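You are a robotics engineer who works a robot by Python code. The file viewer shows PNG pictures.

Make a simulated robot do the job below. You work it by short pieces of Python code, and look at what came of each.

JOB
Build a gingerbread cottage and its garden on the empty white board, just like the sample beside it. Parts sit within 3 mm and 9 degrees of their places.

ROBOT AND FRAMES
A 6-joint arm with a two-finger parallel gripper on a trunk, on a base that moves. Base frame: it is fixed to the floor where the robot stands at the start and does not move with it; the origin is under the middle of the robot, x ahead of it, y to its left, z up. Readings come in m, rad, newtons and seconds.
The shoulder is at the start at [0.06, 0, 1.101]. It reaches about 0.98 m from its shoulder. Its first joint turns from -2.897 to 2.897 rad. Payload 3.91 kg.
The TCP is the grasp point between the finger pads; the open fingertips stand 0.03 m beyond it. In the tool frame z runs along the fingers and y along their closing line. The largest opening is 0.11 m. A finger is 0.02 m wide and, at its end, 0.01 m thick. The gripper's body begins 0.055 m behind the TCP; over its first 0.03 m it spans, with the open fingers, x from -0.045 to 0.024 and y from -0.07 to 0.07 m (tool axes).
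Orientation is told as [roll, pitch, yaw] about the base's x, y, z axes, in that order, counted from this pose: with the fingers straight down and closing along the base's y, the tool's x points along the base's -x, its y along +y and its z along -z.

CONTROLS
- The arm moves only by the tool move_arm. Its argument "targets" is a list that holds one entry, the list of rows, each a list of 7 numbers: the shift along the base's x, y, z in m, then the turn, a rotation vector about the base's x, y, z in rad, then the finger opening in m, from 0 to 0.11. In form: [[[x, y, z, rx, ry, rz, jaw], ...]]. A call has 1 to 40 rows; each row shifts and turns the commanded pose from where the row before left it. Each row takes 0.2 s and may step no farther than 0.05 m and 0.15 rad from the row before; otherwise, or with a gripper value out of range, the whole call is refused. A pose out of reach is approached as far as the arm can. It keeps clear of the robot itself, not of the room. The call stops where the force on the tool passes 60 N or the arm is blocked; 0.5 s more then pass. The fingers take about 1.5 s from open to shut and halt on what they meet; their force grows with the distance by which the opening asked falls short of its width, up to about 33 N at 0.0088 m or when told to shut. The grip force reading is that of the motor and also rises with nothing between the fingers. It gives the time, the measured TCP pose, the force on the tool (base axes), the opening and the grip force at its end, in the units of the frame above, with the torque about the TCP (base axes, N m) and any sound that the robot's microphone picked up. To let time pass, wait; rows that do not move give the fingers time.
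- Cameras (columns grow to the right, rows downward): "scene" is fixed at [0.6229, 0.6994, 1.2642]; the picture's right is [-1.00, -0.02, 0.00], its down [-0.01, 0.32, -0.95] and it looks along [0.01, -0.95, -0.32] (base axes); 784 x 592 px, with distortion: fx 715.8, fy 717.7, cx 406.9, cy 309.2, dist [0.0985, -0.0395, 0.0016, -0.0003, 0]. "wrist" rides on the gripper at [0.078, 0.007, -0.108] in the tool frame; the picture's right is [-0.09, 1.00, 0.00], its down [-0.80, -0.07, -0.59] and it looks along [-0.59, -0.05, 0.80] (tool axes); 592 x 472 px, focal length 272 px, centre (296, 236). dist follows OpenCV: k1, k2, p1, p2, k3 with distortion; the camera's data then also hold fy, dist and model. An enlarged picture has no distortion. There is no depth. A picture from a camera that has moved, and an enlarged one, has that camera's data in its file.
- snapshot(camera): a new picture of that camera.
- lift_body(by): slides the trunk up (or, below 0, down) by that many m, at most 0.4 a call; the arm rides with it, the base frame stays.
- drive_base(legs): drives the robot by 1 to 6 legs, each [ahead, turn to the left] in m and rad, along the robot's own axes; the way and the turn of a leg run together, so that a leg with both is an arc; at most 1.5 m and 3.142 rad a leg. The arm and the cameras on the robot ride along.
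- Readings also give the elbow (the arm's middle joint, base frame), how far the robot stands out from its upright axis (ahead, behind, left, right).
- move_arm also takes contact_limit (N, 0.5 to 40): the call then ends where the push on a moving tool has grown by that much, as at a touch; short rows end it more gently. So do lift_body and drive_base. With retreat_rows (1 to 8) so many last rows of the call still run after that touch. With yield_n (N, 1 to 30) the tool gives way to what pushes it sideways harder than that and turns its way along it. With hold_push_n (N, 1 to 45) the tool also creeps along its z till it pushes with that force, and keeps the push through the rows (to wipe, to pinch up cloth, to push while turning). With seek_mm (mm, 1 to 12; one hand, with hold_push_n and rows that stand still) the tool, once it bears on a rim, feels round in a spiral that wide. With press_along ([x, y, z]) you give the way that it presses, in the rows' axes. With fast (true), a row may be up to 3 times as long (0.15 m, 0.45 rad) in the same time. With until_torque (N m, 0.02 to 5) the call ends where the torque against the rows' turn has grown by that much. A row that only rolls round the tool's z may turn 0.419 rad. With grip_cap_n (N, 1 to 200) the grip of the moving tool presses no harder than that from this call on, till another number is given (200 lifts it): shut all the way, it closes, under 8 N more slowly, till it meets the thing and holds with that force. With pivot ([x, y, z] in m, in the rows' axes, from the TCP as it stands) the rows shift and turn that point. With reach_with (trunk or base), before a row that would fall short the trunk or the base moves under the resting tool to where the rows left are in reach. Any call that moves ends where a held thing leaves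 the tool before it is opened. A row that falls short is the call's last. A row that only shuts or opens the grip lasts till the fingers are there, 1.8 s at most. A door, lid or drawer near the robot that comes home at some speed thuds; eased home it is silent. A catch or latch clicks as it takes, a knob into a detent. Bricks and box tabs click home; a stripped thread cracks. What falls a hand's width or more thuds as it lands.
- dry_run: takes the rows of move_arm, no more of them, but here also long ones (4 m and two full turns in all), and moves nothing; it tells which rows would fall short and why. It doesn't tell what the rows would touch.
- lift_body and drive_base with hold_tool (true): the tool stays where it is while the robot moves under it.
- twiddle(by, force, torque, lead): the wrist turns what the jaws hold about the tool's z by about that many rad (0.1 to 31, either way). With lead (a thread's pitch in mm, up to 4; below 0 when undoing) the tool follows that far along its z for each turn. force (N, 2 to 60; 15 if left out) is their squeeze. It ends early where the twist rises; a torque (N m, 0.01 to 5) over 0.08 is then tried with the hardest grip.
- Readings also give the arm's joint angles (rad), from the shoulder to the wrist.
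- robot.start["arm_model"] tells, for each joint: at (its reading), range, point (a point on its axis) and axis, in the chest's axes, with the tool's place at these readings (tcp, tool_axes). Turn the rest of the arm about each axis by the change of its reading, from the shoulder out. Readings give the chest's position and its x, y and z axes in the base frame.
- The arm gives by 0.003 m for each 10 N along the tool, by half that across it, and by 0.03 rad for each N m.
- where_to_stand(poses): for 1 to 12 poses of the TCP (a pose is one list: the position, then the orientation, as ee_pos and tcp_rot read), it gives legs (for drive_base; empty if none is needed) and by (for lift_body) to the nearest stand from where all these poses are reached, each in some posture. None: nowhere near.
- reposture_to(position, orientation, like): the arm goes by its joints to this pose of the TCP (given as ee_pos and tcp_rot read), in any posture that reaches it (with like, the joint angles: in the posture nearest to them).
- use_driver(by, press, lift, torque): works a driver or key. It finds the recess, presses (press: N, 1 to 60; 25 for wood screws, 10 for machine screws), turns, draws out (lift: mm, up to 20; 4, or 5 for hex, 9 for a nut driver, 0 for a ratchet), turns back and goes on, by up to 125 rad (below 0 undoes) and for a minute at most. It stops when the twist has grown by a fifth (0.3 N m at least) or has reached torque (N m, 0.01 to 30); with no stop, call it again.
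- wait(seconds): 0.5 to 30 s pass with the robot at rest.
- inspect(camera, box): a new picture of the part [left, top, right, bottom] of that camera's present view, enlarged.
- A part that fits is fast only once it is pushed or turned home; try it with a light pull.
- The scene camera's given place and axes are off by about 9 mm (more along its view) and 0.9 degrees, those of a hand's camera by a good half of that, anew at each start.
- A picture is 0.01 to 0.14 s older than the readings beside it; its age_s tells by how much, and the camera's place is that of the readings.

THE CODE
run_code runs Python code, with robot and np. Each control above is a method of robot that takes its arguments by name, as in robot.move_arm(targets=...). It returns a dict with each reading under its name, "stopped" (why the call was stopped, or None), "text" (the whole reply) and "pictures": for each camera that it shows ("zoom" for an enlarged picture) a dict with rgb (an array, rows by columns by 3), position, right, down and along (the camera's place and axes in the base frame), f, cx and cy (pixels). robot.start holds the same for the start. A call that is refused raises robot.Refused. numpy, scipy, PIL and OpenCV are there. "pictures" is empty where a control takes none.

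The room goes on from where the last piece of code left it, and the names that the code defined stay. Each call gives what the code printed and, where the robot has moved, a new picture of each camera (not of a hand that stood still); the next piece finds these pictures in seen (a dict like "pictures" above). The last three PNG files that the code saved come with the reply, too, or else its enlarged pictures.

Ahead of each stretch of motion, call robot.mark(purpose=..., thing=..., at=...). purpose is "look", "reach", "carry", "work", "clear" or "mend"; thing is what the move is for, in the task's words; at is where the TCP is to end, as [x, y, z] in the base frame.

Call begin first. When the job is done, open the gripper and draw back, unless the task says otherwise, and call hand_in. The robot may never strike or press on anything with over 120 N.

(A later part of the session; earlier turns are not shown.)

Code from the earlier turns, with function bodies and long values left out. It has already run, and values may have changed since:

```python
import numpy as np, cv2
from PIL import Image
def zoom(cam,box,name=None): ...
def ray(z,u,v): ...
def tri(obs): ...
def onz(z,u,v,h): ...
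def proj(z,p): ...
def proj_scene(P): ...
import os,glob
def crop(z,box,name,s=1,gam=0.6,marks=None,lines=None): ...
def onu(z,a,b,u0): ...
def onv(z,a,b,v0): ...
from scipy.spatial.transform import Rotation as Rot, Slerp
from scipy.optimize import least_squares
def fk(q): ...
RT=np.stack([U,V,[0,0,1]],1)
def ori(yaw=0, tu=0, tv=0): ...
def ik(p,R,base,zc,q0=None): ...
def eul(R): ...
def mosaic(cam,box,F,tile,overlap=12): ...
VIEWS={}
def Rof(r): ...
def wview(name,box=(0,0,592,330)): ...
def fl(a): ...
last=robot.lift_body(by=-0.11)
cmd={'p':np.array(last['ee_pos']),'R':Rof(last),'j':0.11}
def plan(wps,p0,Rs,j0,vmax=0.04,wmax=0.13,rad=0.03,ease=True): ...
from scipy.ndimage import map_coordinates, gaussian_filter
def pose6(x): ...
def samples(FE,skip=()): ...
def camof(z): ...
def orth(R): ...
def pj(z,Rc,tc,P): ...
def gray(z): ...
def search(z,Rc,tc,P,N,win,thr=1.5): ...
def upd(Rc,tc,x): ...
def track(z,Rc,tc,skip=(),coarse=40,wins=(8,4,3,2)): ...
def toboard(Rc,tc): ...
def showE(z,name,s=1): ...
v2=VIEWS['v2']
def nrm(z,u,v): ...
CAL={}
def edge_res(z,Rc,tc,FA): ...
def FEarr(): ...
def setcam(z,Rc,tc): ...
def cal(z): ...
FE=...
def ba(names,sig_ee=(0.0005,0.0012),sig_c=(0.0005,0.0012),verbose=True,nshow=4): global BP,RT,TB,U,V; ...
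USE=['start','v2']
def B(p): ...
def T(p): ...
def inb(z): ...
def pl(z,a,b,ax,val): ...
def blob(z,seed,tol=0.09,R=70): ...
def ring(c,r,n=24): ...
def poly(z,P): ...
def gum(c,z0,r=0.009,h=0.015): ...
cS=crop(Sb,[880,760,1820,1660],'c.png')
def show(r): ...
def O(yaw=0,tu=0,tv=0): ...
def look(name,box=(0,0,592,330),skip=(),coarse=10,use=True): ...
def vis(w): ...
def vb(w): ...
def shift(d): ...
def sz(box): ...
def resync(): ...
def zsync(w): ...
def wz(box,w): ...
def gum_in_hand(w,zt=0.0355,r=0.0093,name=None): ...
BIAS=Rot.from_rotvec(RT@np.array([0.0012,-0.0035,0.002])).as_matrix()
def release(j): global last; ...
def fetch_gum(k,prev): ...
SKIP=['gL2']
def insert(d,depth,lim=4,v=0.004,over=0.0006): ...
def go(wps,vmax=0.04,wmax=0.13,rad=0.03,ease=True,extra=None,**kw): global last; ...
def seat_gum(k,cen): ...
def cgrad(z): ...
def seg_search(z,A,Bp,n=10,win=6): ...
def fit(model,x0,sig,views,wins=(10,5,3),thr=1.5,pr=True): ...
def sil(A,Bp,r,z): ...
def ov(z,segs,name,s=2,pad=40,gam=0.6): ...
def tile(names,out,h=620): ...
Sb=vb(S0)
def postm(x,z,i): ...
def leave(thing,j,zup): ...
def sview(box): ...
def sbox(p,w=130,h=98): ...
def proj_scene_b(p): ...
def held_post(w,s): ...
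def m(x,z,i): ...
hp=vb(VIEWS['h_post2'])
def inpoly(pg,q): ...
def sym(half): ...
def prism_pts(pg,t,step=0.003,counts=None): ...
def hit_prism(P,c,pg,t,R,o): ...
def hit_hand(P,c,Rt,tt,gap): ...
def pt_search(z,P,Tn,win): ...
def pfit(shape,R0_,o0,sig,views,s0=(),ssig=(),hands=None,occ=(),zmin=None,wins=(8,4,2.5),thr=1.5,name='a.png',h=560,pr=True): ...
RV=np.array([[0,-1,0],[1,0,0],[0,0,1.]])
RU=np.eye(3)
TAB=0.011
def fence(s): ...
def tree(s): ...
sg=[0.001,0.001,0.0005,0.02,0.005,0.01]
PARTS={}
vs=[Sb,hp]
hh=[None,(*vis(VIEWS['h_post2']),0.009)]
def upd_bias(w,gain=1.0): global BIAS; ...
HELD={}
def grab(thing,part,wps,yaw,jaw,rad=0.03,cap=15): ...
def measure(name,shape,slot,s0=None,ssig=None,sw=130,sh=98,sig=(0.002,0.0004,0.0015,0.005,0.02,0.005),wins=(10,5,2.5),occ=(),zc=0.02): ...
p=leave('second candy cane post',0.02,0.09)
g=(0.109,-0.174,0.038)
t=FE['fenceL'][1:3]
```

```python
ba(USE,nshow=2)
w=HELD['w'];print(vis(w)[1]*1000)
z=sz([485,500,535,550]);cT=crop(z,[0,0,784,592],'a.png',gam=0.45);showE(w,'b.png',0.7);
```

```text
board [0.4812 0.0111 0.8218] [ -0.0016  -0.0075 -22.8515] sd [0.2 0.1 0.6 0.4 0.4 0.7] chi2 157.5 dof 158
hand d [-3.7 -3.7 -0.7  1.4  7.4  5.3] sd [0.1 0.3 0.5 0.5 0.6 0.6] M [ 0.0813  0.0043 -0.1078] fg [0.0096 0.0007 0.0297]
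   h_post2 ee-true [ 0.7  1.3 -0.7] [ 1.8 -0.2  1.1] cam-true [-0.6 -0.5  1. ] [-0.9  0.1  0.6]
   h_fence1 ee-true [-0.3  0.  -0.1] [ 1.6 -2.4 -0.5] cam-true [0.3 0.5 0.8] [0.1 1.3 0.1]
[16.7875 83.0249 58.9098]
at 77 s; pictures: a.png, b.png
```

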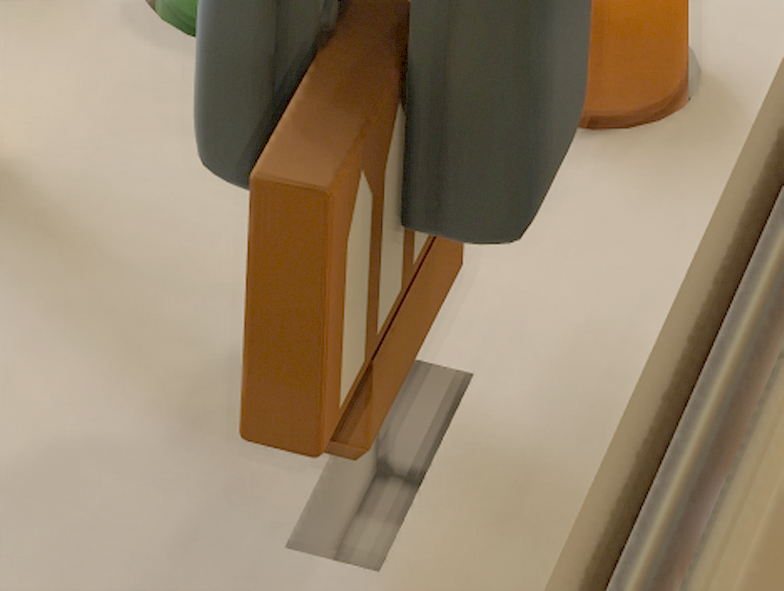

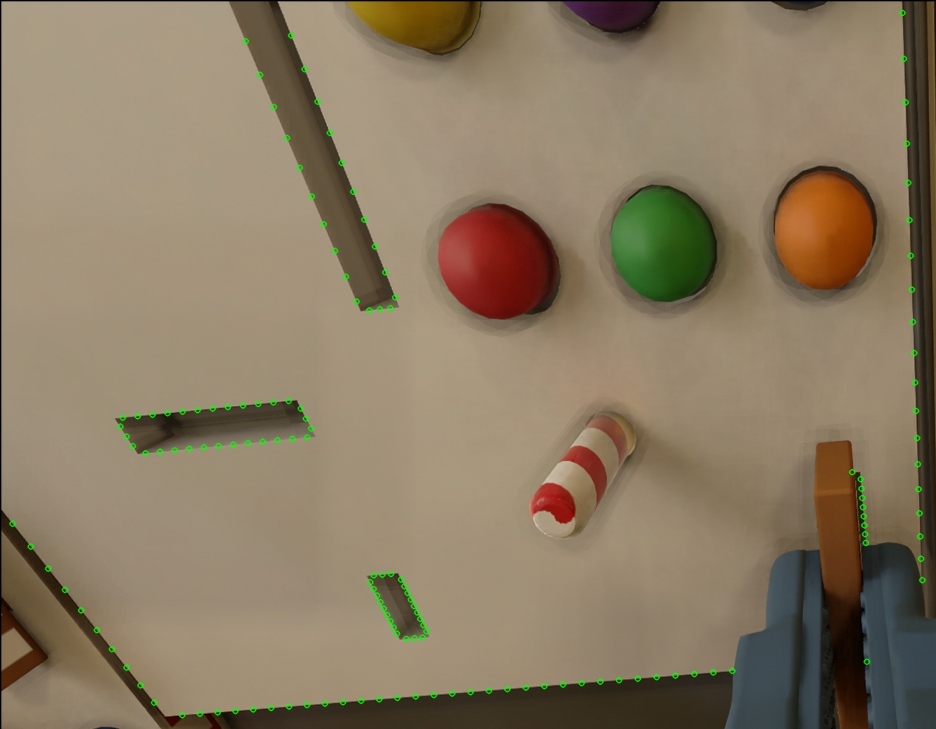

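```python
TAB=0.010
def refit(shape,s0=None,ssig=None,sig=(0.002,0.0004,0.0015,0.005,0.012,0.005),wins=(8,4,2.5),occ=(),Rn=None):
    w=HELD['w'];Rt,tt=vis(w);hd=(Rt,tt,last['finger_gap']);o0=tt+Rt@HELD['rel']
    s0=HELD['s'] if s0 is None else s0;ssig=[0.0002]*len(s0) if ssig is None else ssig
    R,o,sh_=pfit(shape,Rt@HELD['Rrel'],o0,sig,[HELD['sv'],vb(w)],s0,ssig,hands=[hd,hd],wins=wins,occ=occ,zmin=o0[2]-0.003)
    HELD.update(R=R,o=o,fit=sh_);print('  rel',(Rt.T@(o-tt)*1000).round(2),'expected',(HELD['rel']*1000).round(2),'abs rot',(Rot.from_matrix(R@(RV if abs(R[1,0])>.7 else RU).T).as_rotvec()*1000).round(1))
    return R,o
def measure(name,shape,slot,sw=130,sh=98,zc=0.02,**kw):
    w=look(name,skip=SKIP);HELD.update(w=w,sv=sview(sbox((*FE[slot][1:3],zc),sw,sh)));return refit(shape,**kw)
def seat(slot,Rn,lim=6,over=0.0008,gain=1.0):
    """square the held plate, centre its tab over the slot on the way down and push till its shoulders sit"""
    R,o=HELD['R'],HELD['o'];tt=vis(HELD['w'])[1]
    dR=Rot.from_rotvec(gain*Rot.from_matrix(Rn@R.T).as_rotvec()).as_matrix()
    tip=o+R@np.array([0,0,-TAB]);tip2=tt+dR@(tip-tt);c=FE[slot][1:3]
    d=np.array([c[0]-tip2[0],c[1]-tip2[1],0]);h=tip2[2];Rc=RT@dR@RT.T@cmd['R'];print('  corr',(d*1000).round(2),'h',round(h*1000,1),'drot',(Rot.from_matrix(dR).as_rotvec()*1000).round(1))
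    assert np.linalg.norm(d)<0.006 and h>0.002
    HELD['zexp']=tt[2]-h-TAB
    go([(shift(d+[0,0,-min(0.003,h/3)]),Rc,0),(shift(d+[0,0,-h-TAB-over]),Rc,0)],vmax=0.005,rad=0.0005,ease=False,contact_limit=lim)
    SKIP.append(slot);w=look('p_'+slot,skip=SKIP,use=False)
    if last['stopped']: zsync(w)
    left=vis(w)[1][2]-HELD['zexp'];print('  short of the seat by',round(left*1000,1));return left
R,o=refit(fence,[0.0578,0.0247,0.0066])
left=seat('fenceL',RV)
z=sz([475,500,545,553]);crop(z,[0,0,784,592],'b.png',gam=0.5);
```

```text
at [16.86 83.42 19.61] rot [ 6.3 -0.2 -3.3] shape [57.89 24.73  6.8 ] sd [0.3 0.1 0.2 3.3 7.  1.7 0.2 0.2 0.1] n [33, 36] rms 0.43
  rel [-0.63  0.03 39.29] expected [ 0.12  0.   39.8 ] abs rot [ 0.5 -2.6 -8.7]
  corr [-0.75  0.6   0.  ] h 9.6 drot [-0.5  2.6  8.7]
t 79.2 stop stopped in row 5: the force on the tool changed by as much as was asked; the commanded pose now lies on the row's line, as far along as the tool got T [16.2 82.9 39.1] F [-0.1, -0.1, 1.1] Tq [-0.04, 0.04, 0.04] gap 0.0063 17.4 q [-0.675, 0.351, 0.0, 2.204, -0.01, 0.588, -0.878] {}
{'stopped in row 5': "the force on the tool changed by as much as was asked; the commanded pose now lies on the row's line, as far along as the tool got"}
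look p_fenceL edges (130, 0.07) tcp(vision) [16.3 83.8 39.4] rot vs cmd [-5.8 -5.1 -5.2]
  short of the seat by 0.1
at 79 s; pictures: scene, wrist, a.png, b.png
```

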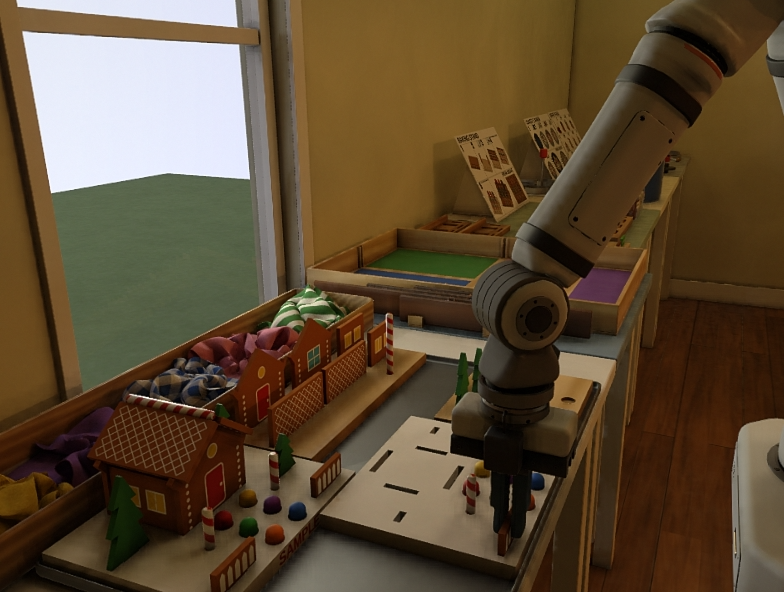

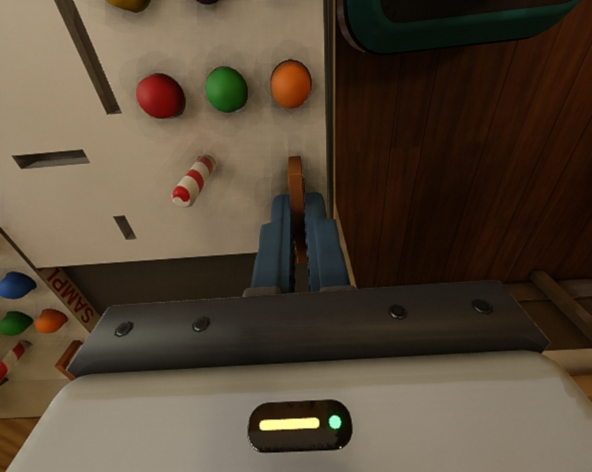

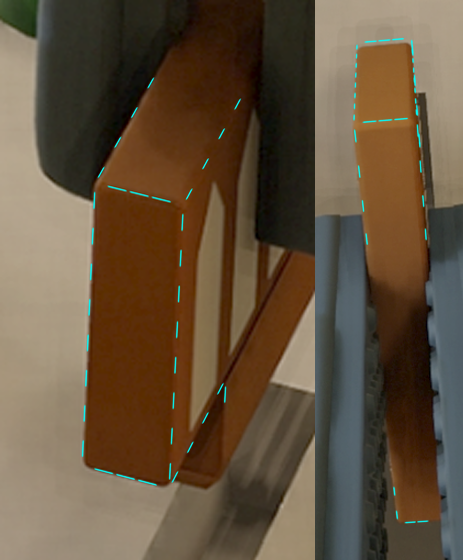

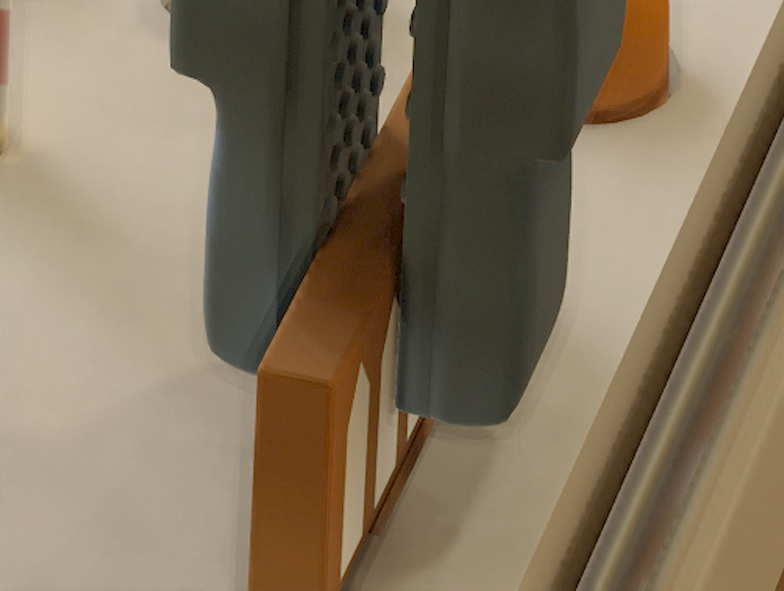

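```python
upd_bias(VIEWS['p_fenceL'],0.7)
p=leave('fence',0.02,0.09)
g=(0.109,-0.249,0.038)
grab('second fence','fence2',[(p[0],p[1],0.10),(0.04,-0.06,0.105),(g[0],g[1],0.10),g],[90]*4,[0.02,0.022,0.022,0.022],rad=0.03)
t=FE['fenceR'][1:3]
robot.mark(purpose='carry',thing='second fence',at=fl(B((*t,0.04))))
go([(B((g[0],g[1],0.095)),O(90),0),(B((*t,0.09)),O(90),0),(B((*t,0.056)),O(90),0)],rad=0.028)
R,o=measure('h_fence2',fence,'fenceR',s0=[0.0578,0.0247,0.0067])
```

```text
t 84.7 stop None T [ 109.2 -250.9   36. ] F [-0.2, -1.0, 0.5] Tq [0.03, 0.0, 0.02] gap 0.0059 16.6 q [0.195, 0.368, 0.0, 2.182, 0.003, 0.592, -1.756] {}
t 86.8 stop None T [ 15.8 -82.7  57.3] F [-0.5, -0.2, 0.3] Tq [-0.02, -0.03, -0.01] gap 0.0059 17.3 q [-0.265, 0.168, 0.0, 2.424, 0.003, 0.548, -1.295] {}
look h_fence2 edges (200, 0.08) tcp(vision) [ 16.3 -84.   56.1] rot vs cmd [ 1.5  0.3 -0.6]
  at [ 16.24 -83.31  16.87] rot [-1.4 -0.6 -3.4] shape [57.79 24.71  6.81] sd [0.3 0.1 0.2 3.6 7.3 1.7 0.2 0.2 0.1] n [33, 34] rms 0.43
  rel [-0.6   0.   39.28] expected [ 0.49  0.   39.93] abs rot [ 0.2 -0.3 -4. ]
at 87 s; pictures: scene, wrist, a.png
```

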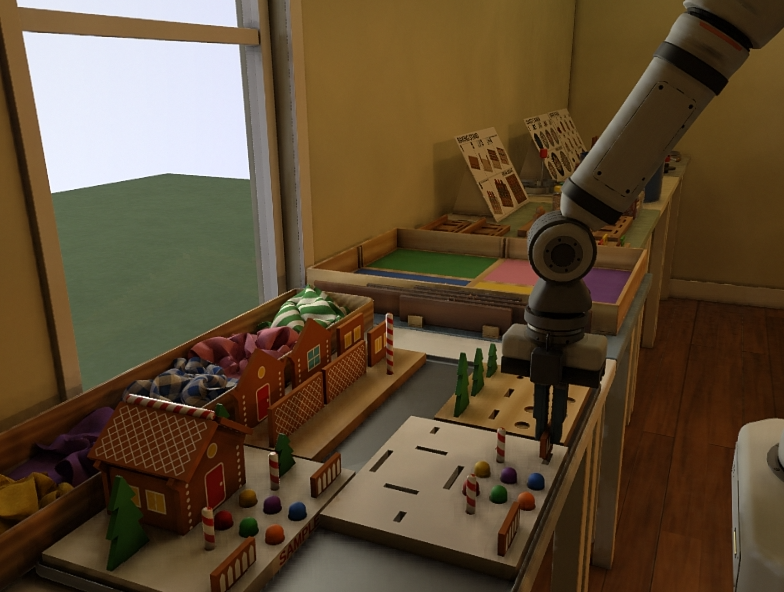

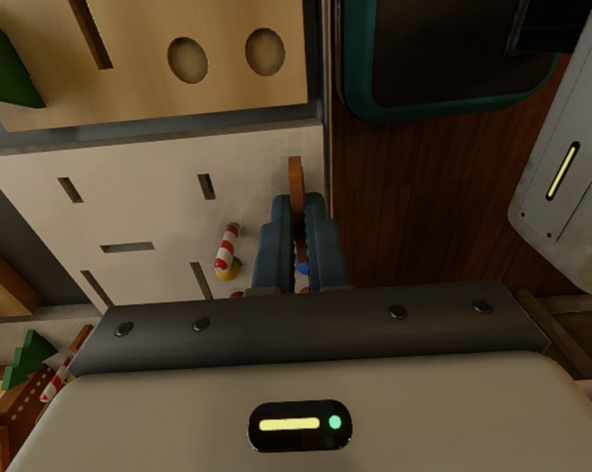

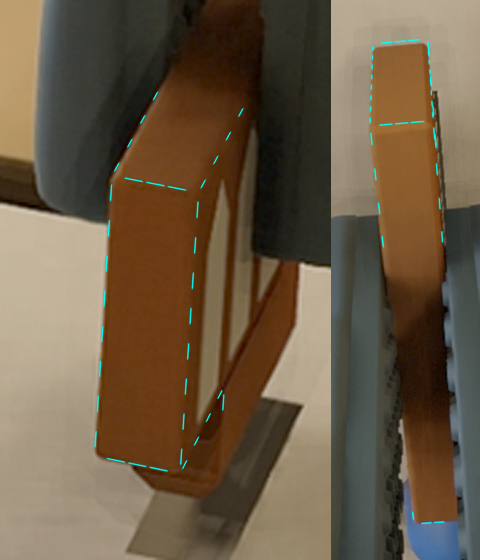

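```python
left=seat('fenceR',RV)
ba(USE,verbose=False)
cA=crop(Sb,[300,550,1300,1550],'t.png');cB=crop(Sb,[1050,100,2200,1000],'t.png');os.remove('t.png')
mm=lambda p:(np.array(p)*1000).round(1)
print('sample gable base',mm(pl(cA,543,798,2,0)),mm(pl(cA,879,516,2,0)),mm(pl(cA,512,789,2,0)),mm(pl(cA,132,674,2,0)))
print('sample board corners',mm(pl(cS,901,246,2,0)),mm(pl(cS,709,476,2,0)))
Hr=-0.002
print('corners',mm(pl(cB,1127,252,2,Hr)),mm(pl(cB,487,836,2,Hr)))
a=pl(cB,281,776,2,Hr);b=pl(cB,555,551,2,Hr);print('roof1',mm(a),mm(b),mm(pl(cB,266,563,0,a[0])),mm(pl(cB,547,358,0,a[0])))
a=pl(cB,571,537,2,Hr);b=pl(cB,791,358,2,Hr);print('roof2',mm(a),mm(b),mm(pl(cB,561,346,0,a[0])),mm(pl(cB,786,183,0,a[0])))
a=pl(cB,820,331,2,Hr);print('side1',mm(a),mm(pl(cB,816,141,0,a[0])))
a=pl(cB,922,366,2,Hr);print('stick',mm(a),mm(pl(cB,920,33,1,a[1])))
a=pl(cB,200,641,2,Hr);print('front',mm(a),[mm(pl(cB,*q,0,a[0])) for q in[(198,228),(80,514),(334,333),(76,467),(329,303),(61,454),(50,478),(346,291),(335,283)]])
print('back',mm(pl(cB,486,57,0,a[0])),'side2',mm(pl(cB,643,115,0,a[0])),mm(pl(cB,773,30,0,a[0])))
hv=vb(VIEWS['h_post2']);crop(vb(VIEWS['h_fence2']),[0,900,700,1334],'a.png',s=1.5);
```

```text
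corr [-0.23 -0.68  0.  ] h 6.9 drot [-0.2  0.3  4. ]
t 88.4 stop stopped in row 4: the force on the tool changed by as much as was asked; the commanded pose now lies on the row's line, as far along as the tool got T [ 16.5 -84.5  40.5] F [-0.5, 0.9, 0.8] Tq [-0.01, -0.01, -0.01] gap 0.0059 16.7 q [-0.262, 0.209, 0.0, 2.438, 0.003, 0.492, -1.299] {}
{'stopped in row 4': "the force on the tool changed by as much as was asked; the commanded pose now lies on the row's line, as far along as the tool got"}
look p_fenceR edges (174, 0.08) tcp(vision) [ 15.9 -85.4  39.5] rot vs cmd [ 1.8 -0.3 -4.6]
  short of the seat by 0.2
sample gable base [317.9 206.6   0. ] [317.6 103.4   0. ] [325.  206.7   0. ] [416.5 206.6   0. ]
sample board corners [214.9  33.9   0. ] [210.3 122.1   0. ]
corners [ 278. -344.   -2.] [278.7  26.4  -2. ]
roof1 [334.8  21.9  -2. ] [ 334.9 -101.5   -2. ] [334.8  22.   50.9] [ 334.8 -101.5   50.7]
roof2 [ 335.1 -110.    -2. ] [ 334.8 -233.5   -2. ] [ 335.1 -109.1   50.9] [ 335.1 -233.6   50.4]
side1 [ 335.8 -254.    -2. ] [ 335.8 -253.9   55.7]
stick [ 298.7 -242.9   -2. ] [ 298.2 -242.9   96.1]
front [389.  -25.5  -2. ] [array([389. , -36.7, 100.4]), array([389. ,  15.6,  49.8]), array([389. , -89.9,  52.8]), array([389. ,  15.7,  61.4]), array([389. , -88.6,  61.5]), array([389. ,  20.6,  66.8]), array([389. ,  25.1,  62.8]), array([389. , -96.3,  61.7]), array([389. , -91.7,  65.6])]
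back [ 389.  -167.9  100.9] side2 [ 389.  -250.8   56.9] [ 389.  -332.5   56.8]
at 88 s; pictures: scene, wrist, a.png
```

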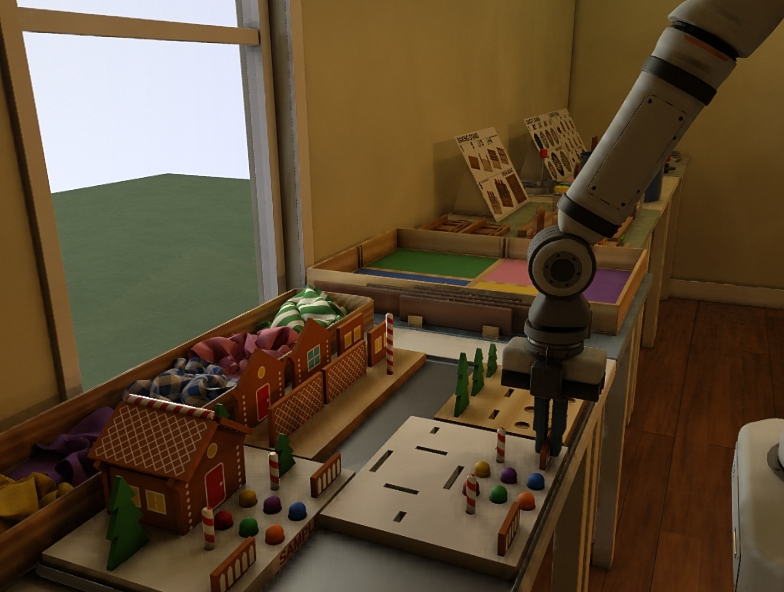

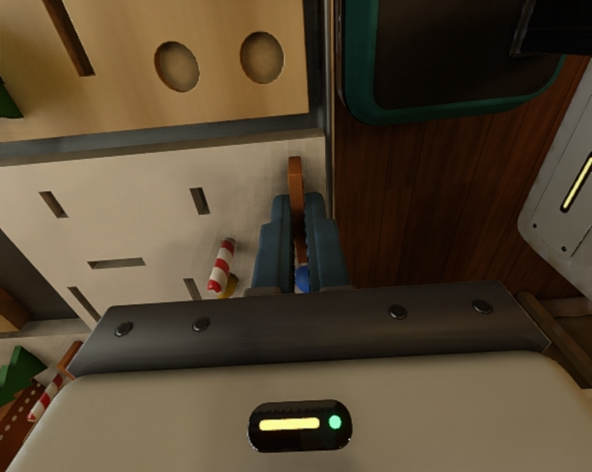

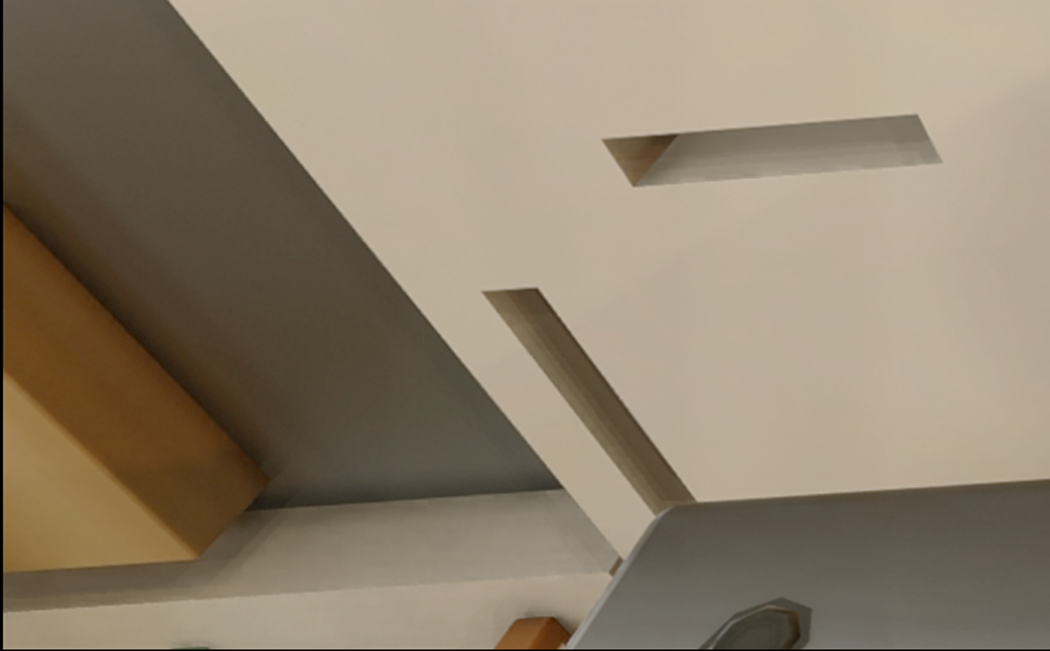

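```python
ca=crop(vb(VIEWS['h_fence2']),[0,900,700,1334],'t.png',s=1.5);os.remove('t.png')
print('rack corner',tri([(ca,196,560),(cB,487,836)]))
def gable(s):
    W,He,Hp,t=s[0]*1000,s[1]*1000,s[2]*1000,s[3]
    a=np.arctan2(Hp-He,W);d=np.array([np.cos(a),-np.sin(a)]);n=np.array([np.sin(a),np.cos(a)]);e=np.array([W,He])
    hk,hl=s[4]*1000,s[5]*1000
    return sym([(26,-10),(26,0),(W,0),(W,s[6]*1000),e+n*hk+d*hl,e+n*hk,e,(0,Hp)]),t
def rect(s): return sym([(s[0]*500,0),(s[0]*500,s[1]*1000)]),s[2]
def side(s): return sym([(20,-10),(20,0),(s[0]*500,0),(s[0]*500,s[1]*1000)]),s[2]
gs0=[0.052,0.063,0.103,0.0067,0.006,0.006,0.052]
rs=[0.124,0.064,0.0067]
oc1=(*rect(rs),RV,np.array([0.3385,-0.040,-0.013]));oc2=(*rect(rs),RV,np.array([0.3385,-0.172,-0.013]))
sgz=[0.002,0.002,0.0002,0.004,0.003,0.003]
PARTS['front']=pfit(gable,RV,(0.3925,-0.0367,-0.002),sgz,[Sb],gs0,[0.0003,0.002,0.002,0.0002,0.002,0.002,0.002],zmin=-0.0025,occ=[oc1,oc2],name='a.png')
PARTS['back']=pfit(gable,RV,(0.3925,-0.168,-0.002),sgz,[Sb],PARTS['front'][2],[0.0002]*7,zmin=-0.0025,occ=[oc1,oc2],name='t5.png')
PARTS['roof1']=pfit(rect,RV,(0.3385,-0.040,-0.013),sgz,[Sb],rs,[0.001,0.002,0.0002],zmin=-0.002,name='t6.png')
PARTS['roof2']=pfit(rect,RV,(0.3385,-0.172,-0.013),sgz,[Sb],rs,[0.001,0.002,0.0002],zmin=-0.002,occ=[oc1],name='t7.png')
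PARTS['side1']=pfit(side,RV,(0.3385,-0.294,-0.002),sgz,[Sb],[0.082,0.058,0.0067],[0.001,0.002,0.0002],zmin=-0.0025,occ=[oc2],name='t8.png')
PARTS['side2']=pfit(side,RV,(0.3925,-0.293,-0.002),sgz,[Sb],[0.082,0.058,0.0067],[0.001,0.002,0.0002],zmin=-0.0025,occ=[oc2],name='t9.png')
tile(['t5.png','t6.png'],'b.png',500);tile(['t7.png','t8.png','t9.png'],'c.png',450)
```

```text
rack corner (array([ 0.2791,  0.0259, -0.0021]), [0.0003, 0.0003])
  at [392.45 -36.82  -2.01] rot [0.8 1.6 0.3] shape [ 51.81  62.88 102.68   6.64   6.07   6.6   51.34] sd [1.3 0.9 0.2 2.4 2.  2.2 0.2 0.7 0.6 0.1 0.3 0.2 0.8] n [100] rms 0.32
  at [ 392.42 -168.46   -1.99] rot [ 0.4  1.4 -0.1] shape [ 51.79  62.87 102.69   6.67   6.02   6.61  51.34] sd [0.6 0.4 0.2 2.2 2.  1.9 0.2 0.2 0.2 0.1 0.2 0.2 0.2] n [112] rms 0.27
  at [338.47 -40.15 -13.  ] rot [0.1 0.8 0.6] shape [123.63  63.74   6.68] sd [1.5 1.  0.2 3.1 2.  2.3 0.5 0.8 0.1] n [63] rms 0.21
  at [ 338.52 -172.07  -13.  ] rot [0.1 0.7 0.4] shape [123.7   63.68   6.63] sd [1.6 0.9 0.2 3.2 2.1 2.2 0.6 0.8 0.1] n [56] rms 0.15
  at [ 338.93 -294.92   -1.98] rot [ 0.2  1.3 -0.9] shape [82.26 57.77  6.52] sd [0.6 0.3 0.2 3.  2.6 2.6 0.5 0.2 0.1] n [80] rms 0.35
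  at [ 392.9  -293.11   -1.99] rot [-0.3  1.6 -0.3] shape [82.12 58.6   6.49] sd [1.6 0.9 0.2 3.3 2.4 2.6 0.5 0.7 0.1] n [68] rms 0.26
at 88 s; pictures: a.png, b.png, c.png
```

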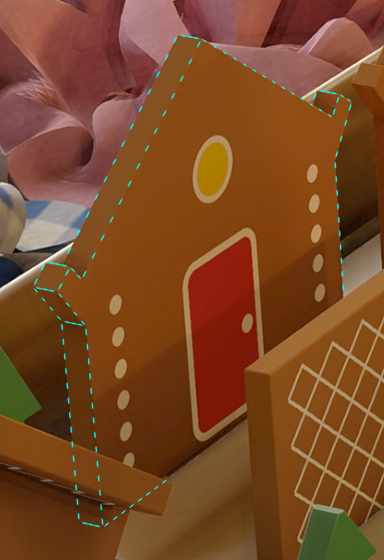

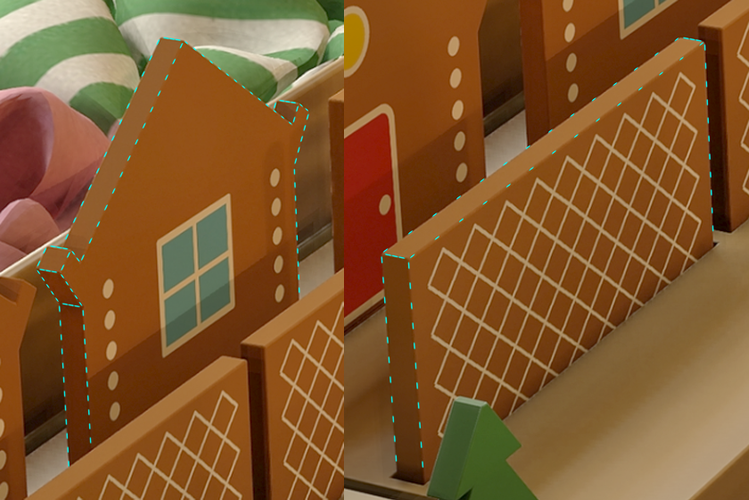

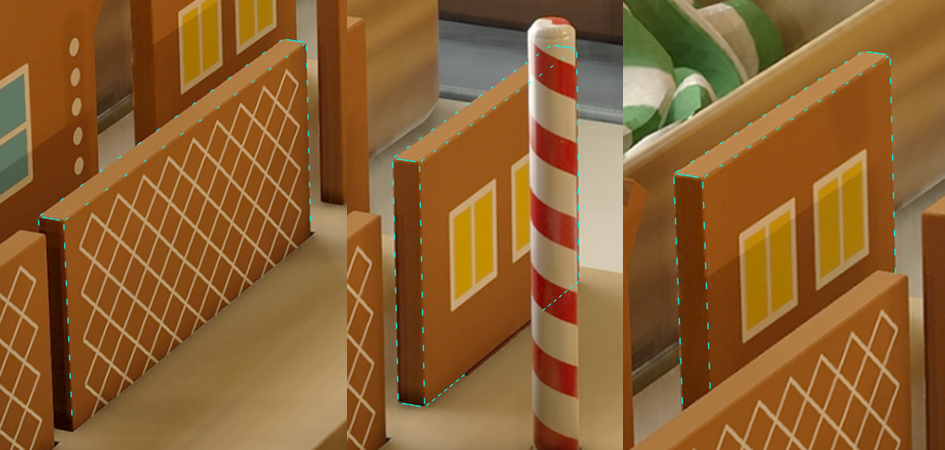

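```python
upd_bias(VIEWS['p_fenceR'],0.5)
p=leave('second fence',0.02,0.10)
g=(0.393,-0.293,0.067)
robot.mark(purpose='reach',thing='side wall',at=fl(B(g)))
go([(B((p[0],p[1],0.125)),O(90),0.02),(B((0.13,-0.15,0.165)),O(90),0.022),(B((g[0],g[1],0.165)),O(90),0.022),(B((g[0],g[1],0.115)),O(90),0.022)],rad=0.035)
w=wview('a_side2');Image.fromarray(np.clip((w['rgb']/255.)**0.7*255,0,255).astype(np.uint8)).resize((1436,800)).save('a.png')
```

```text
t 92.5 stop None T [ 394.5 -294.8  114.2] F [0.3, 0.3, -0.3] Tq [0.03, 0.0, 0.03] gap 0.022 0.0 q [0.183, 0.902, 0.0, 0.953, 0.0, 1.283, -1.742] {}
at 92 s; pictures: scene, wrist, a.png
```

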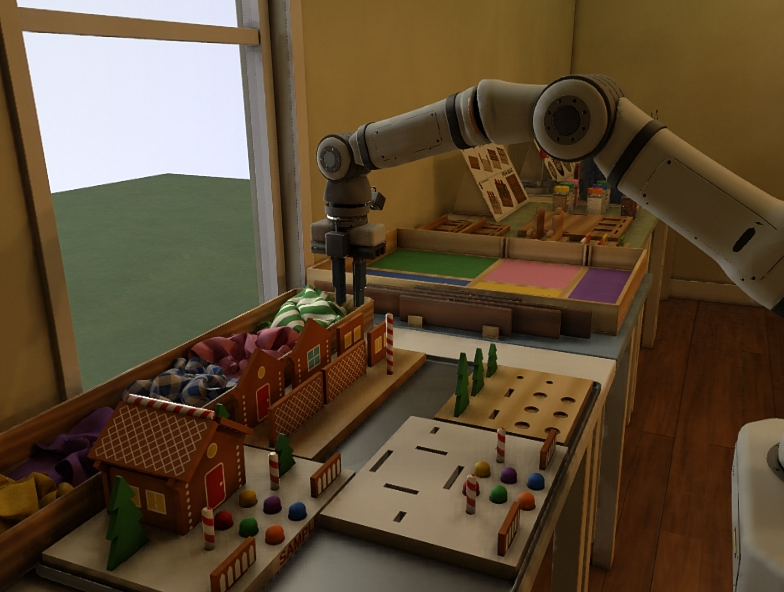

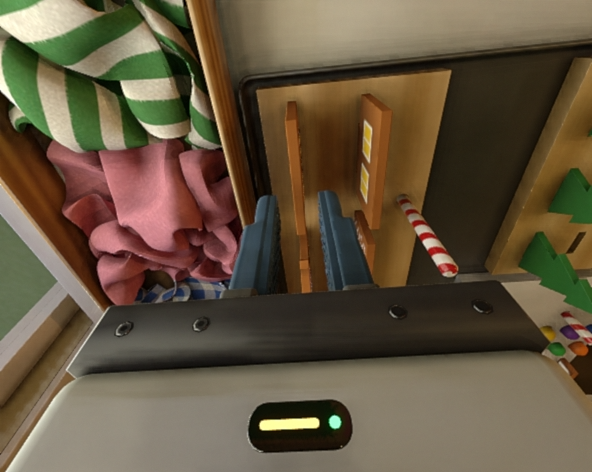

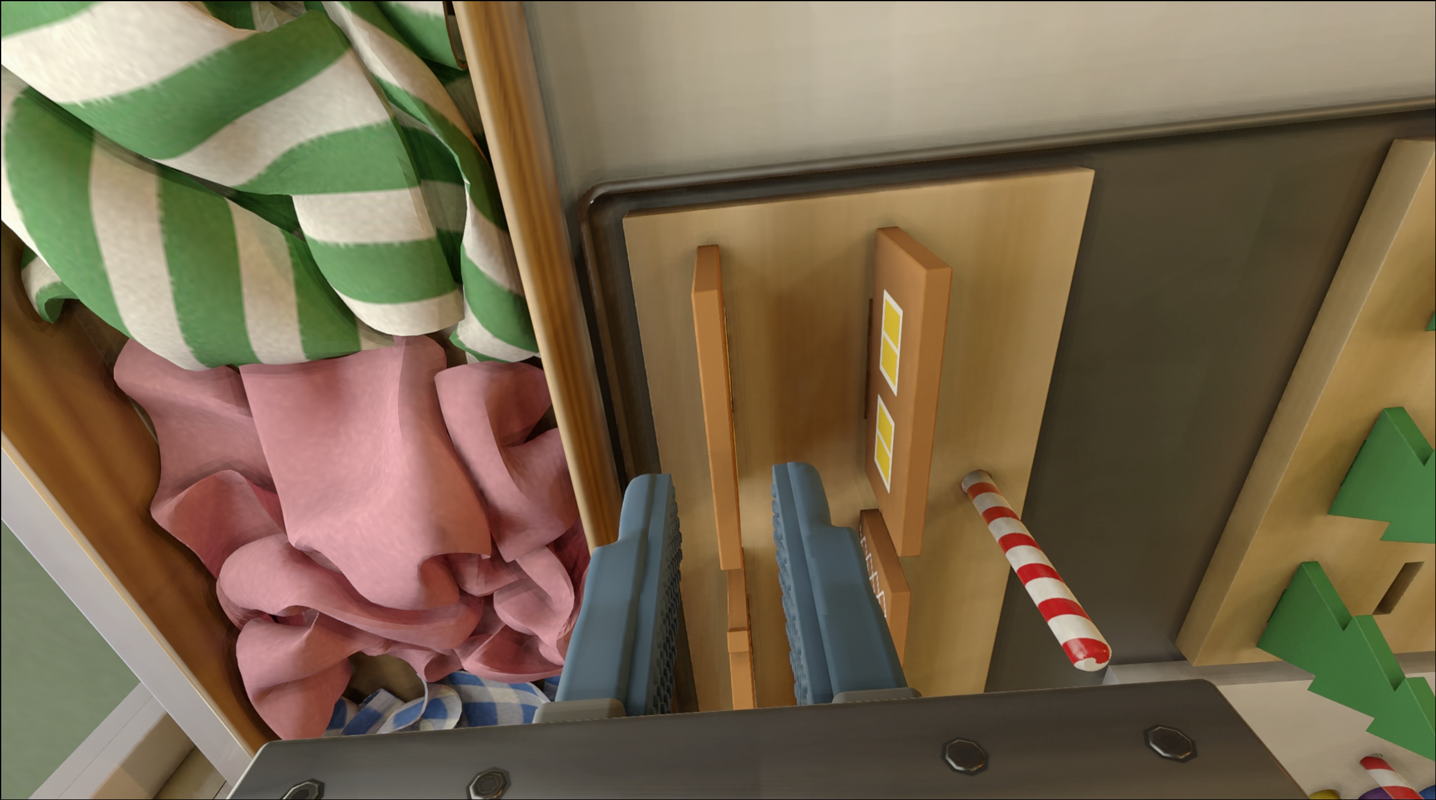

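```python
wb=inb(w);k=w['rgb'].shape[1]/1436
for h in(0.03,0.05,0.07): print('rim',h,mm(pl(wb,548*k,150*k,2,h)),mm(pl(wb,617*k,500*k,2,h)))
print('rim scene',[mm(pl(cB,*q,0,0.43)) for q in[(20,478),(330,268),(640,80)]])
Rt=RT.T@(wb_R:=np.stack([cal(w)['right'],cal(w)['down'],cal(w)['along']],1)@CAL['M'][0].T);tt=T(cal(w)['position']-wb_R@CAL['M'][1]);print('tcp',mm(tt))
hd=(Rt,tt,0.022)
sgz=[0.002,0.002,0.0003,0.004,0.003,0.003]
PARTS['side2']=pfit(side,RV,(0.393,-0.293,-0.002),sgz,[Sb,wb],[0.082,0.058,0.0067],[0.001,0.001,0.0002],zmin=-0.0025,occ=[oc2],hands=[None,hd],name='a.png')
PARTS['side1']=pfit(side,RV,(0.339,-0.294,-0.002),sgz,[Sb,wb],[0.082,0.058,0.0067],[0.001,0.001,0.0002],zmin=-0.0025,occ=[oc2],hands=[None,hd],name='b.png')
def stickm(x,z,i): return sil(np.array([x[0]-x[2]*0.04,x[1]-x[3]*0.04,0.008]),np.array([x[0]+x[2]*0.04,x[1]+x[3]*0.04,0.088]),x[4],z)
ST=fit(stickm,[0.2985,-0.243,0,0,0.005],[0.003,0.003,0.05,0.05,0.0003],[Sb,wb],wins=(14,6,3))
for i,z in enumerate([Sb,wb]): ov(z,stickm(ST,z,i),f't{i}.png')
tile(['t0.png','t1.png'],'c.png',450)
```

```text
rim 0.03 [ 431.1 -366.7   30. ] [ 432.  -267.6   30. ]
rim 0.05 [ 426.8 -367.6   50. ] [ 427.5 -278.9   50. ]
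rim 0.07 [ 422.5 -368.5   70. ] [ 423.1 -290.1   70. ]
rim scene [array([430. , -15.3,  37.7]), array([ 430. , -150.5,   41. ]), array([ 430. , -322.7,   38.3])]
tcp [ 394.2 -294.3  114. ]
  at [ 394.93 -296.02   -2.  ] rot [-0.8 -5.4 -2.8] shape [81.41 57.46  6.6 ] sd [0.2 0.1 0.3 1.6 2.2 1.1 0.3 0.3 0.1] n [69, 89] rms 0.43
  at [ 339.55 -295.64   -2.41] rot [1.3 2.7 0.9] shape [81.55 57.62  6.28] sd [0.1 0.1 0.2 1.8 1.9 1.5 0.3 0.2 0.1] n [81, 72] rms 0.49
  fit [ 296.73 -239.14   -4.44    7.25    5.17] sd [ 0.4   0.64 13.51 21.51  0.06] n 44 rms 0.64
at 92 s; pictures: a.png, b.png, c.png
```

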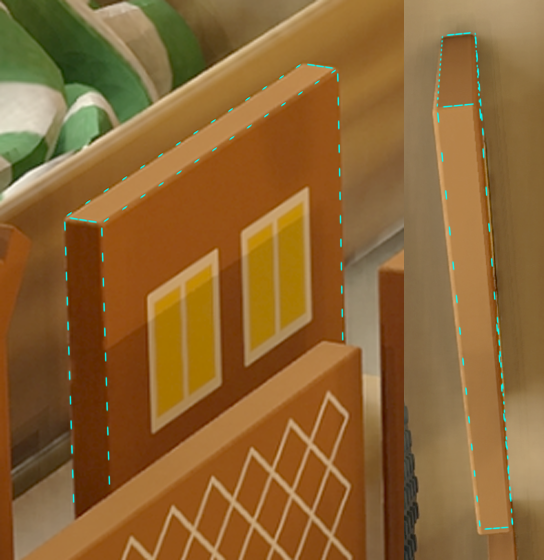

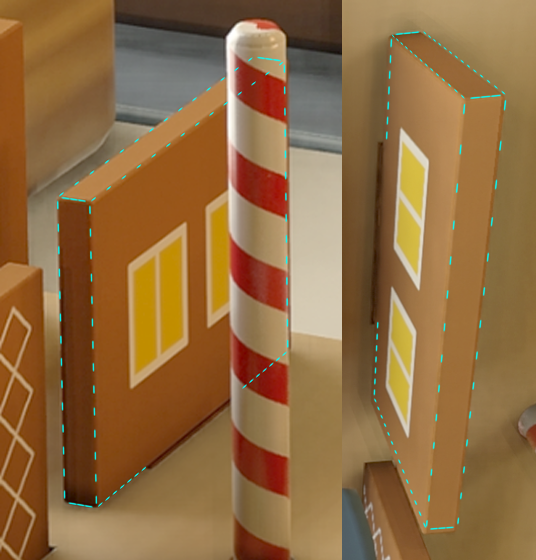

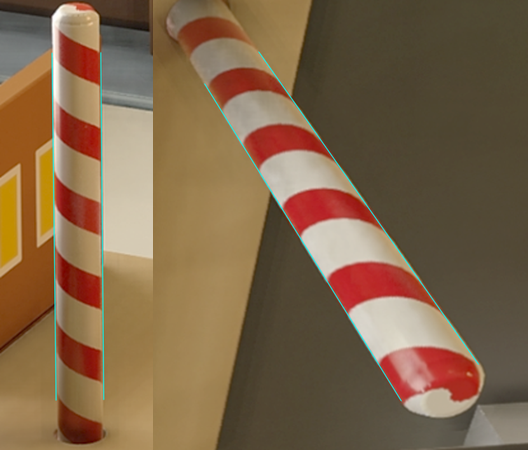

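```python
g=T(cmd['p'])+[0.0004,-0.0014,0];g[2]=0.0675
def grab2(thing,wps,R,jaw,rel,Rrel,s,rad=0.03,vmax=0.04,cap=15):
    robot.mark(purpose='reach',thing=thing,at=fl(B(wps[-1])))
    go([(B(q),r,j) for q,r,j in zip(wps,R,jaw)],rad=rad,vmax=vmax,extra=[0.0],grip_cap_n=cap)
    assert 0.003<last['finger_gap']<0.008 and not last['stopped']
    HELD.update(rel=np.array(rel),Rrel=Rrel,s=s)
RREL=(RT.T@ori(90)).T@RV
SS=[0.0817,0.0577,0.0067]
grab2('side wall',[(g[0],g[1],0.095),g],[O(90)]*2,[0.022]*2,(0,0,0.069),RREL,SS,vmax=0.025)
t=FE['sideL'][1:3]
robot.mark(purpose='carry',thing='side wall',at=fl(B((*t,0.069))))
go([(B((g[0],g[1],0.205)),O(90),0),(B((0.27,-0.16,0.205)),O(50),0),(B((*t,0.165)),O(0),0),(B((*t,0.087)),O(0),0)],rad=0.04)
R,o=measure('h_sideL',side,'sideL',sw=160,sh=120,zc=0.035)
```

```text
t 95.2 stop None T [ 393.5 -294.6   65.8] F [0.6, 0.0, 0.3] Tq [0.03, 0.01, -0.02] gap 0.0058 17.2 q [0.183, 0.946, 0.0, 1.0, 0.0, 1.194, -1.742] {}
t 99.6 stop None T [150.4  45.6  85.9] F [0.4, 0.0, -0.8] Tq [-0.02, -0.02, 0.0] gap 0.0058 17.3 q [-0.44, 0.442, 0.0, 1.874, 0.005, 0.827, 0.447] {}
look h_sideL edges (242, 0.11) tcp(vision) [151.1  45.6  86.3] rot vs cmd [2.7 3.1 0.5]
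  at [150.31  45.99  18.1 ] rot [-2.5 -0.1  3.4] shape [82.15 57.77  6.91] sd [0.1 0.1 0.1 1.7 2.1 2.7 0.1 0.1 0.1] n [80, 52] rms 0.51
  rel [ 0.56  0.2  68.2 ] expected [ 0.  0. 69.] abs rot [0.2 2.9 3.9]
at 100 s; pictures: scene, wrist, a.png
```

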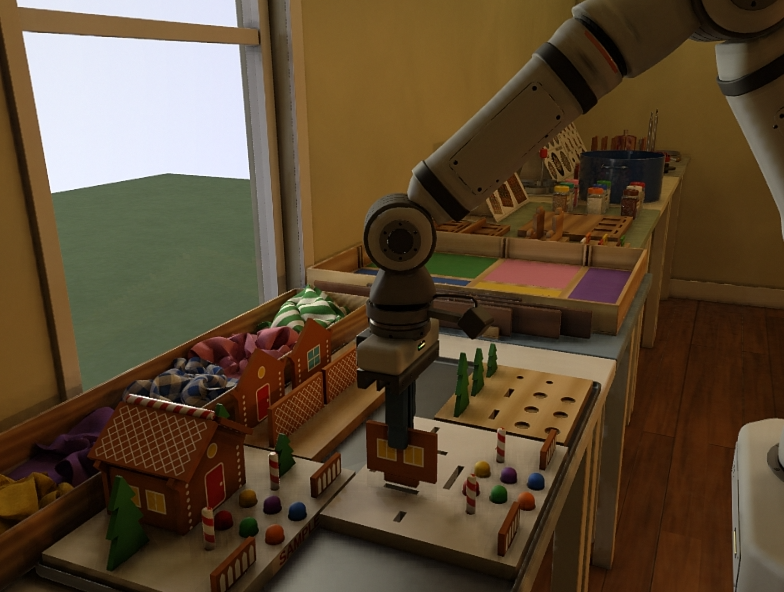

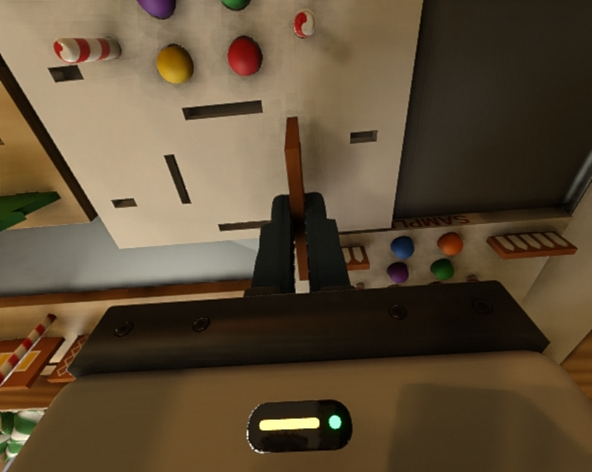

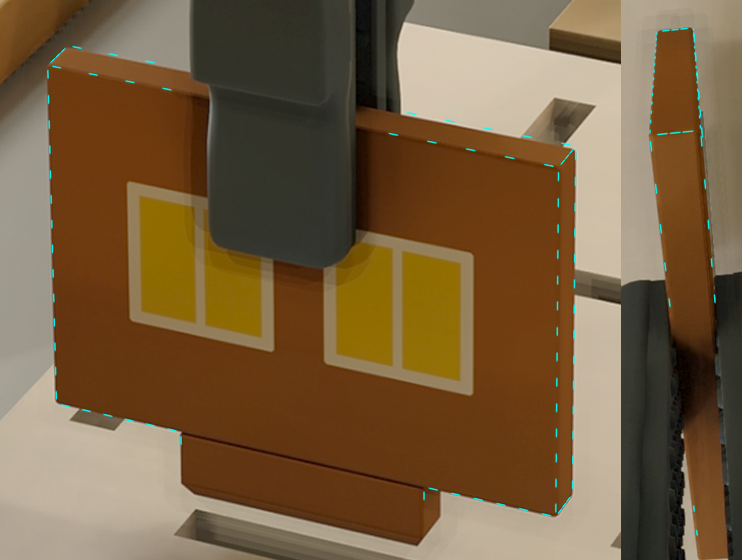

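```python
left=seat('sideL',RU);assert abs(left)<0.0015
p=leave('side wall',0.02,0.13)
g=(0.3392,-0.2948,0.0675)
grab2('second side wall',[(p[0],p[1],0.165),(0.26,-0.14,0.175),(g[0],g[1],0.165),g],[O(0),O(50),O(90),O(90)],[0.02,0.022,0.022,0.022],(0,0,0.0685),RREL,SS,rad=0.035)
t=FE['sideR'][1:3]
robot.mark(purpose='carry',thing='second side wall',at=fl(B((*t,0.069))))
go([(B((g[0],g[1],0.21)),O(90),0),(B((0.25,-0.17,0.205)),O(45),0),(B((*t,0.175)),O(0),0),(B((*t,0.087)),O(0),0)],rad=0.03)
SL=(*side(SS),RU,np.array([0.151,0.046,0]))
R,o=measure('h_sideR',side,'sideR',sw=160,sh=120,zc=0.035,occ=[SL])
```

```text
corr [0.49 0.02 0.  ] h 8.1 drot [-0.2 -2.9 -3.9]
t 101.2 stop stopped in row 4: the force on the tool changed by as much as was asked; the commanded pose now lies on the row's line, as far along as the tool got T [151.1  46.2  68.6] F [-0.6, -0.4, 0.4] Tq [0.01, 0.03, -0.05] gap 0.0058 16.7 q [-0.44, 0.469, 0.0, 1.887, 0.005, 0.785, 0.447] {}
{'stopped in row 4': "the force on the tool changed by as much as was asked; the commanded pose now lies on the row's line, as far along as the tool got"}
look p_sideL edges (231, 0.09) tcp(vision) [151.3  45.7  68.7] rot vs cmd [3.  5.  4.9]
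  short of the seat by 0.5
t 107.7 stop None T [ 339.4 -297.    67.7] F [-0.7, -0.2, 0.9] Tq [-0.02, 0.02, 0.0] gap 0.0059 17.2 q [0.199, 0.791, 0.0, 1.3, 0.002, 1.049, -1.761] {}
t 112.1 stop None T [150.9 -46.7  86.3] F [0.0, 0.6, -1.0] Tq [-0.02, -0.02, -0.01] gap 0.0059 17.0 q [-0.265, 0.374, 0.0, 1.984, -0.002, 0.782, 0.271] {}
look h_sideR edges (216, 0.08) tcp(vision) [150.9 -46.6  87.1] rot vs cmd [-1.  -1.2  6. ]
  at [151.54 -46.5   17.81] rot [-0.9  2.4  0.8] shape [82.2  57.76  6.95] sd [0.1 0.1 0.1 1.7 2.  2.5 0.1 0.1 0.1] n [81, 53] rms 0.49
  rel [-0.54  0.14 69.33] expected [ 0.   0.  68.5] abs rot [-1.9  1.3  6.8]
at 112 s; pictures: scene, wrist, a.png
```

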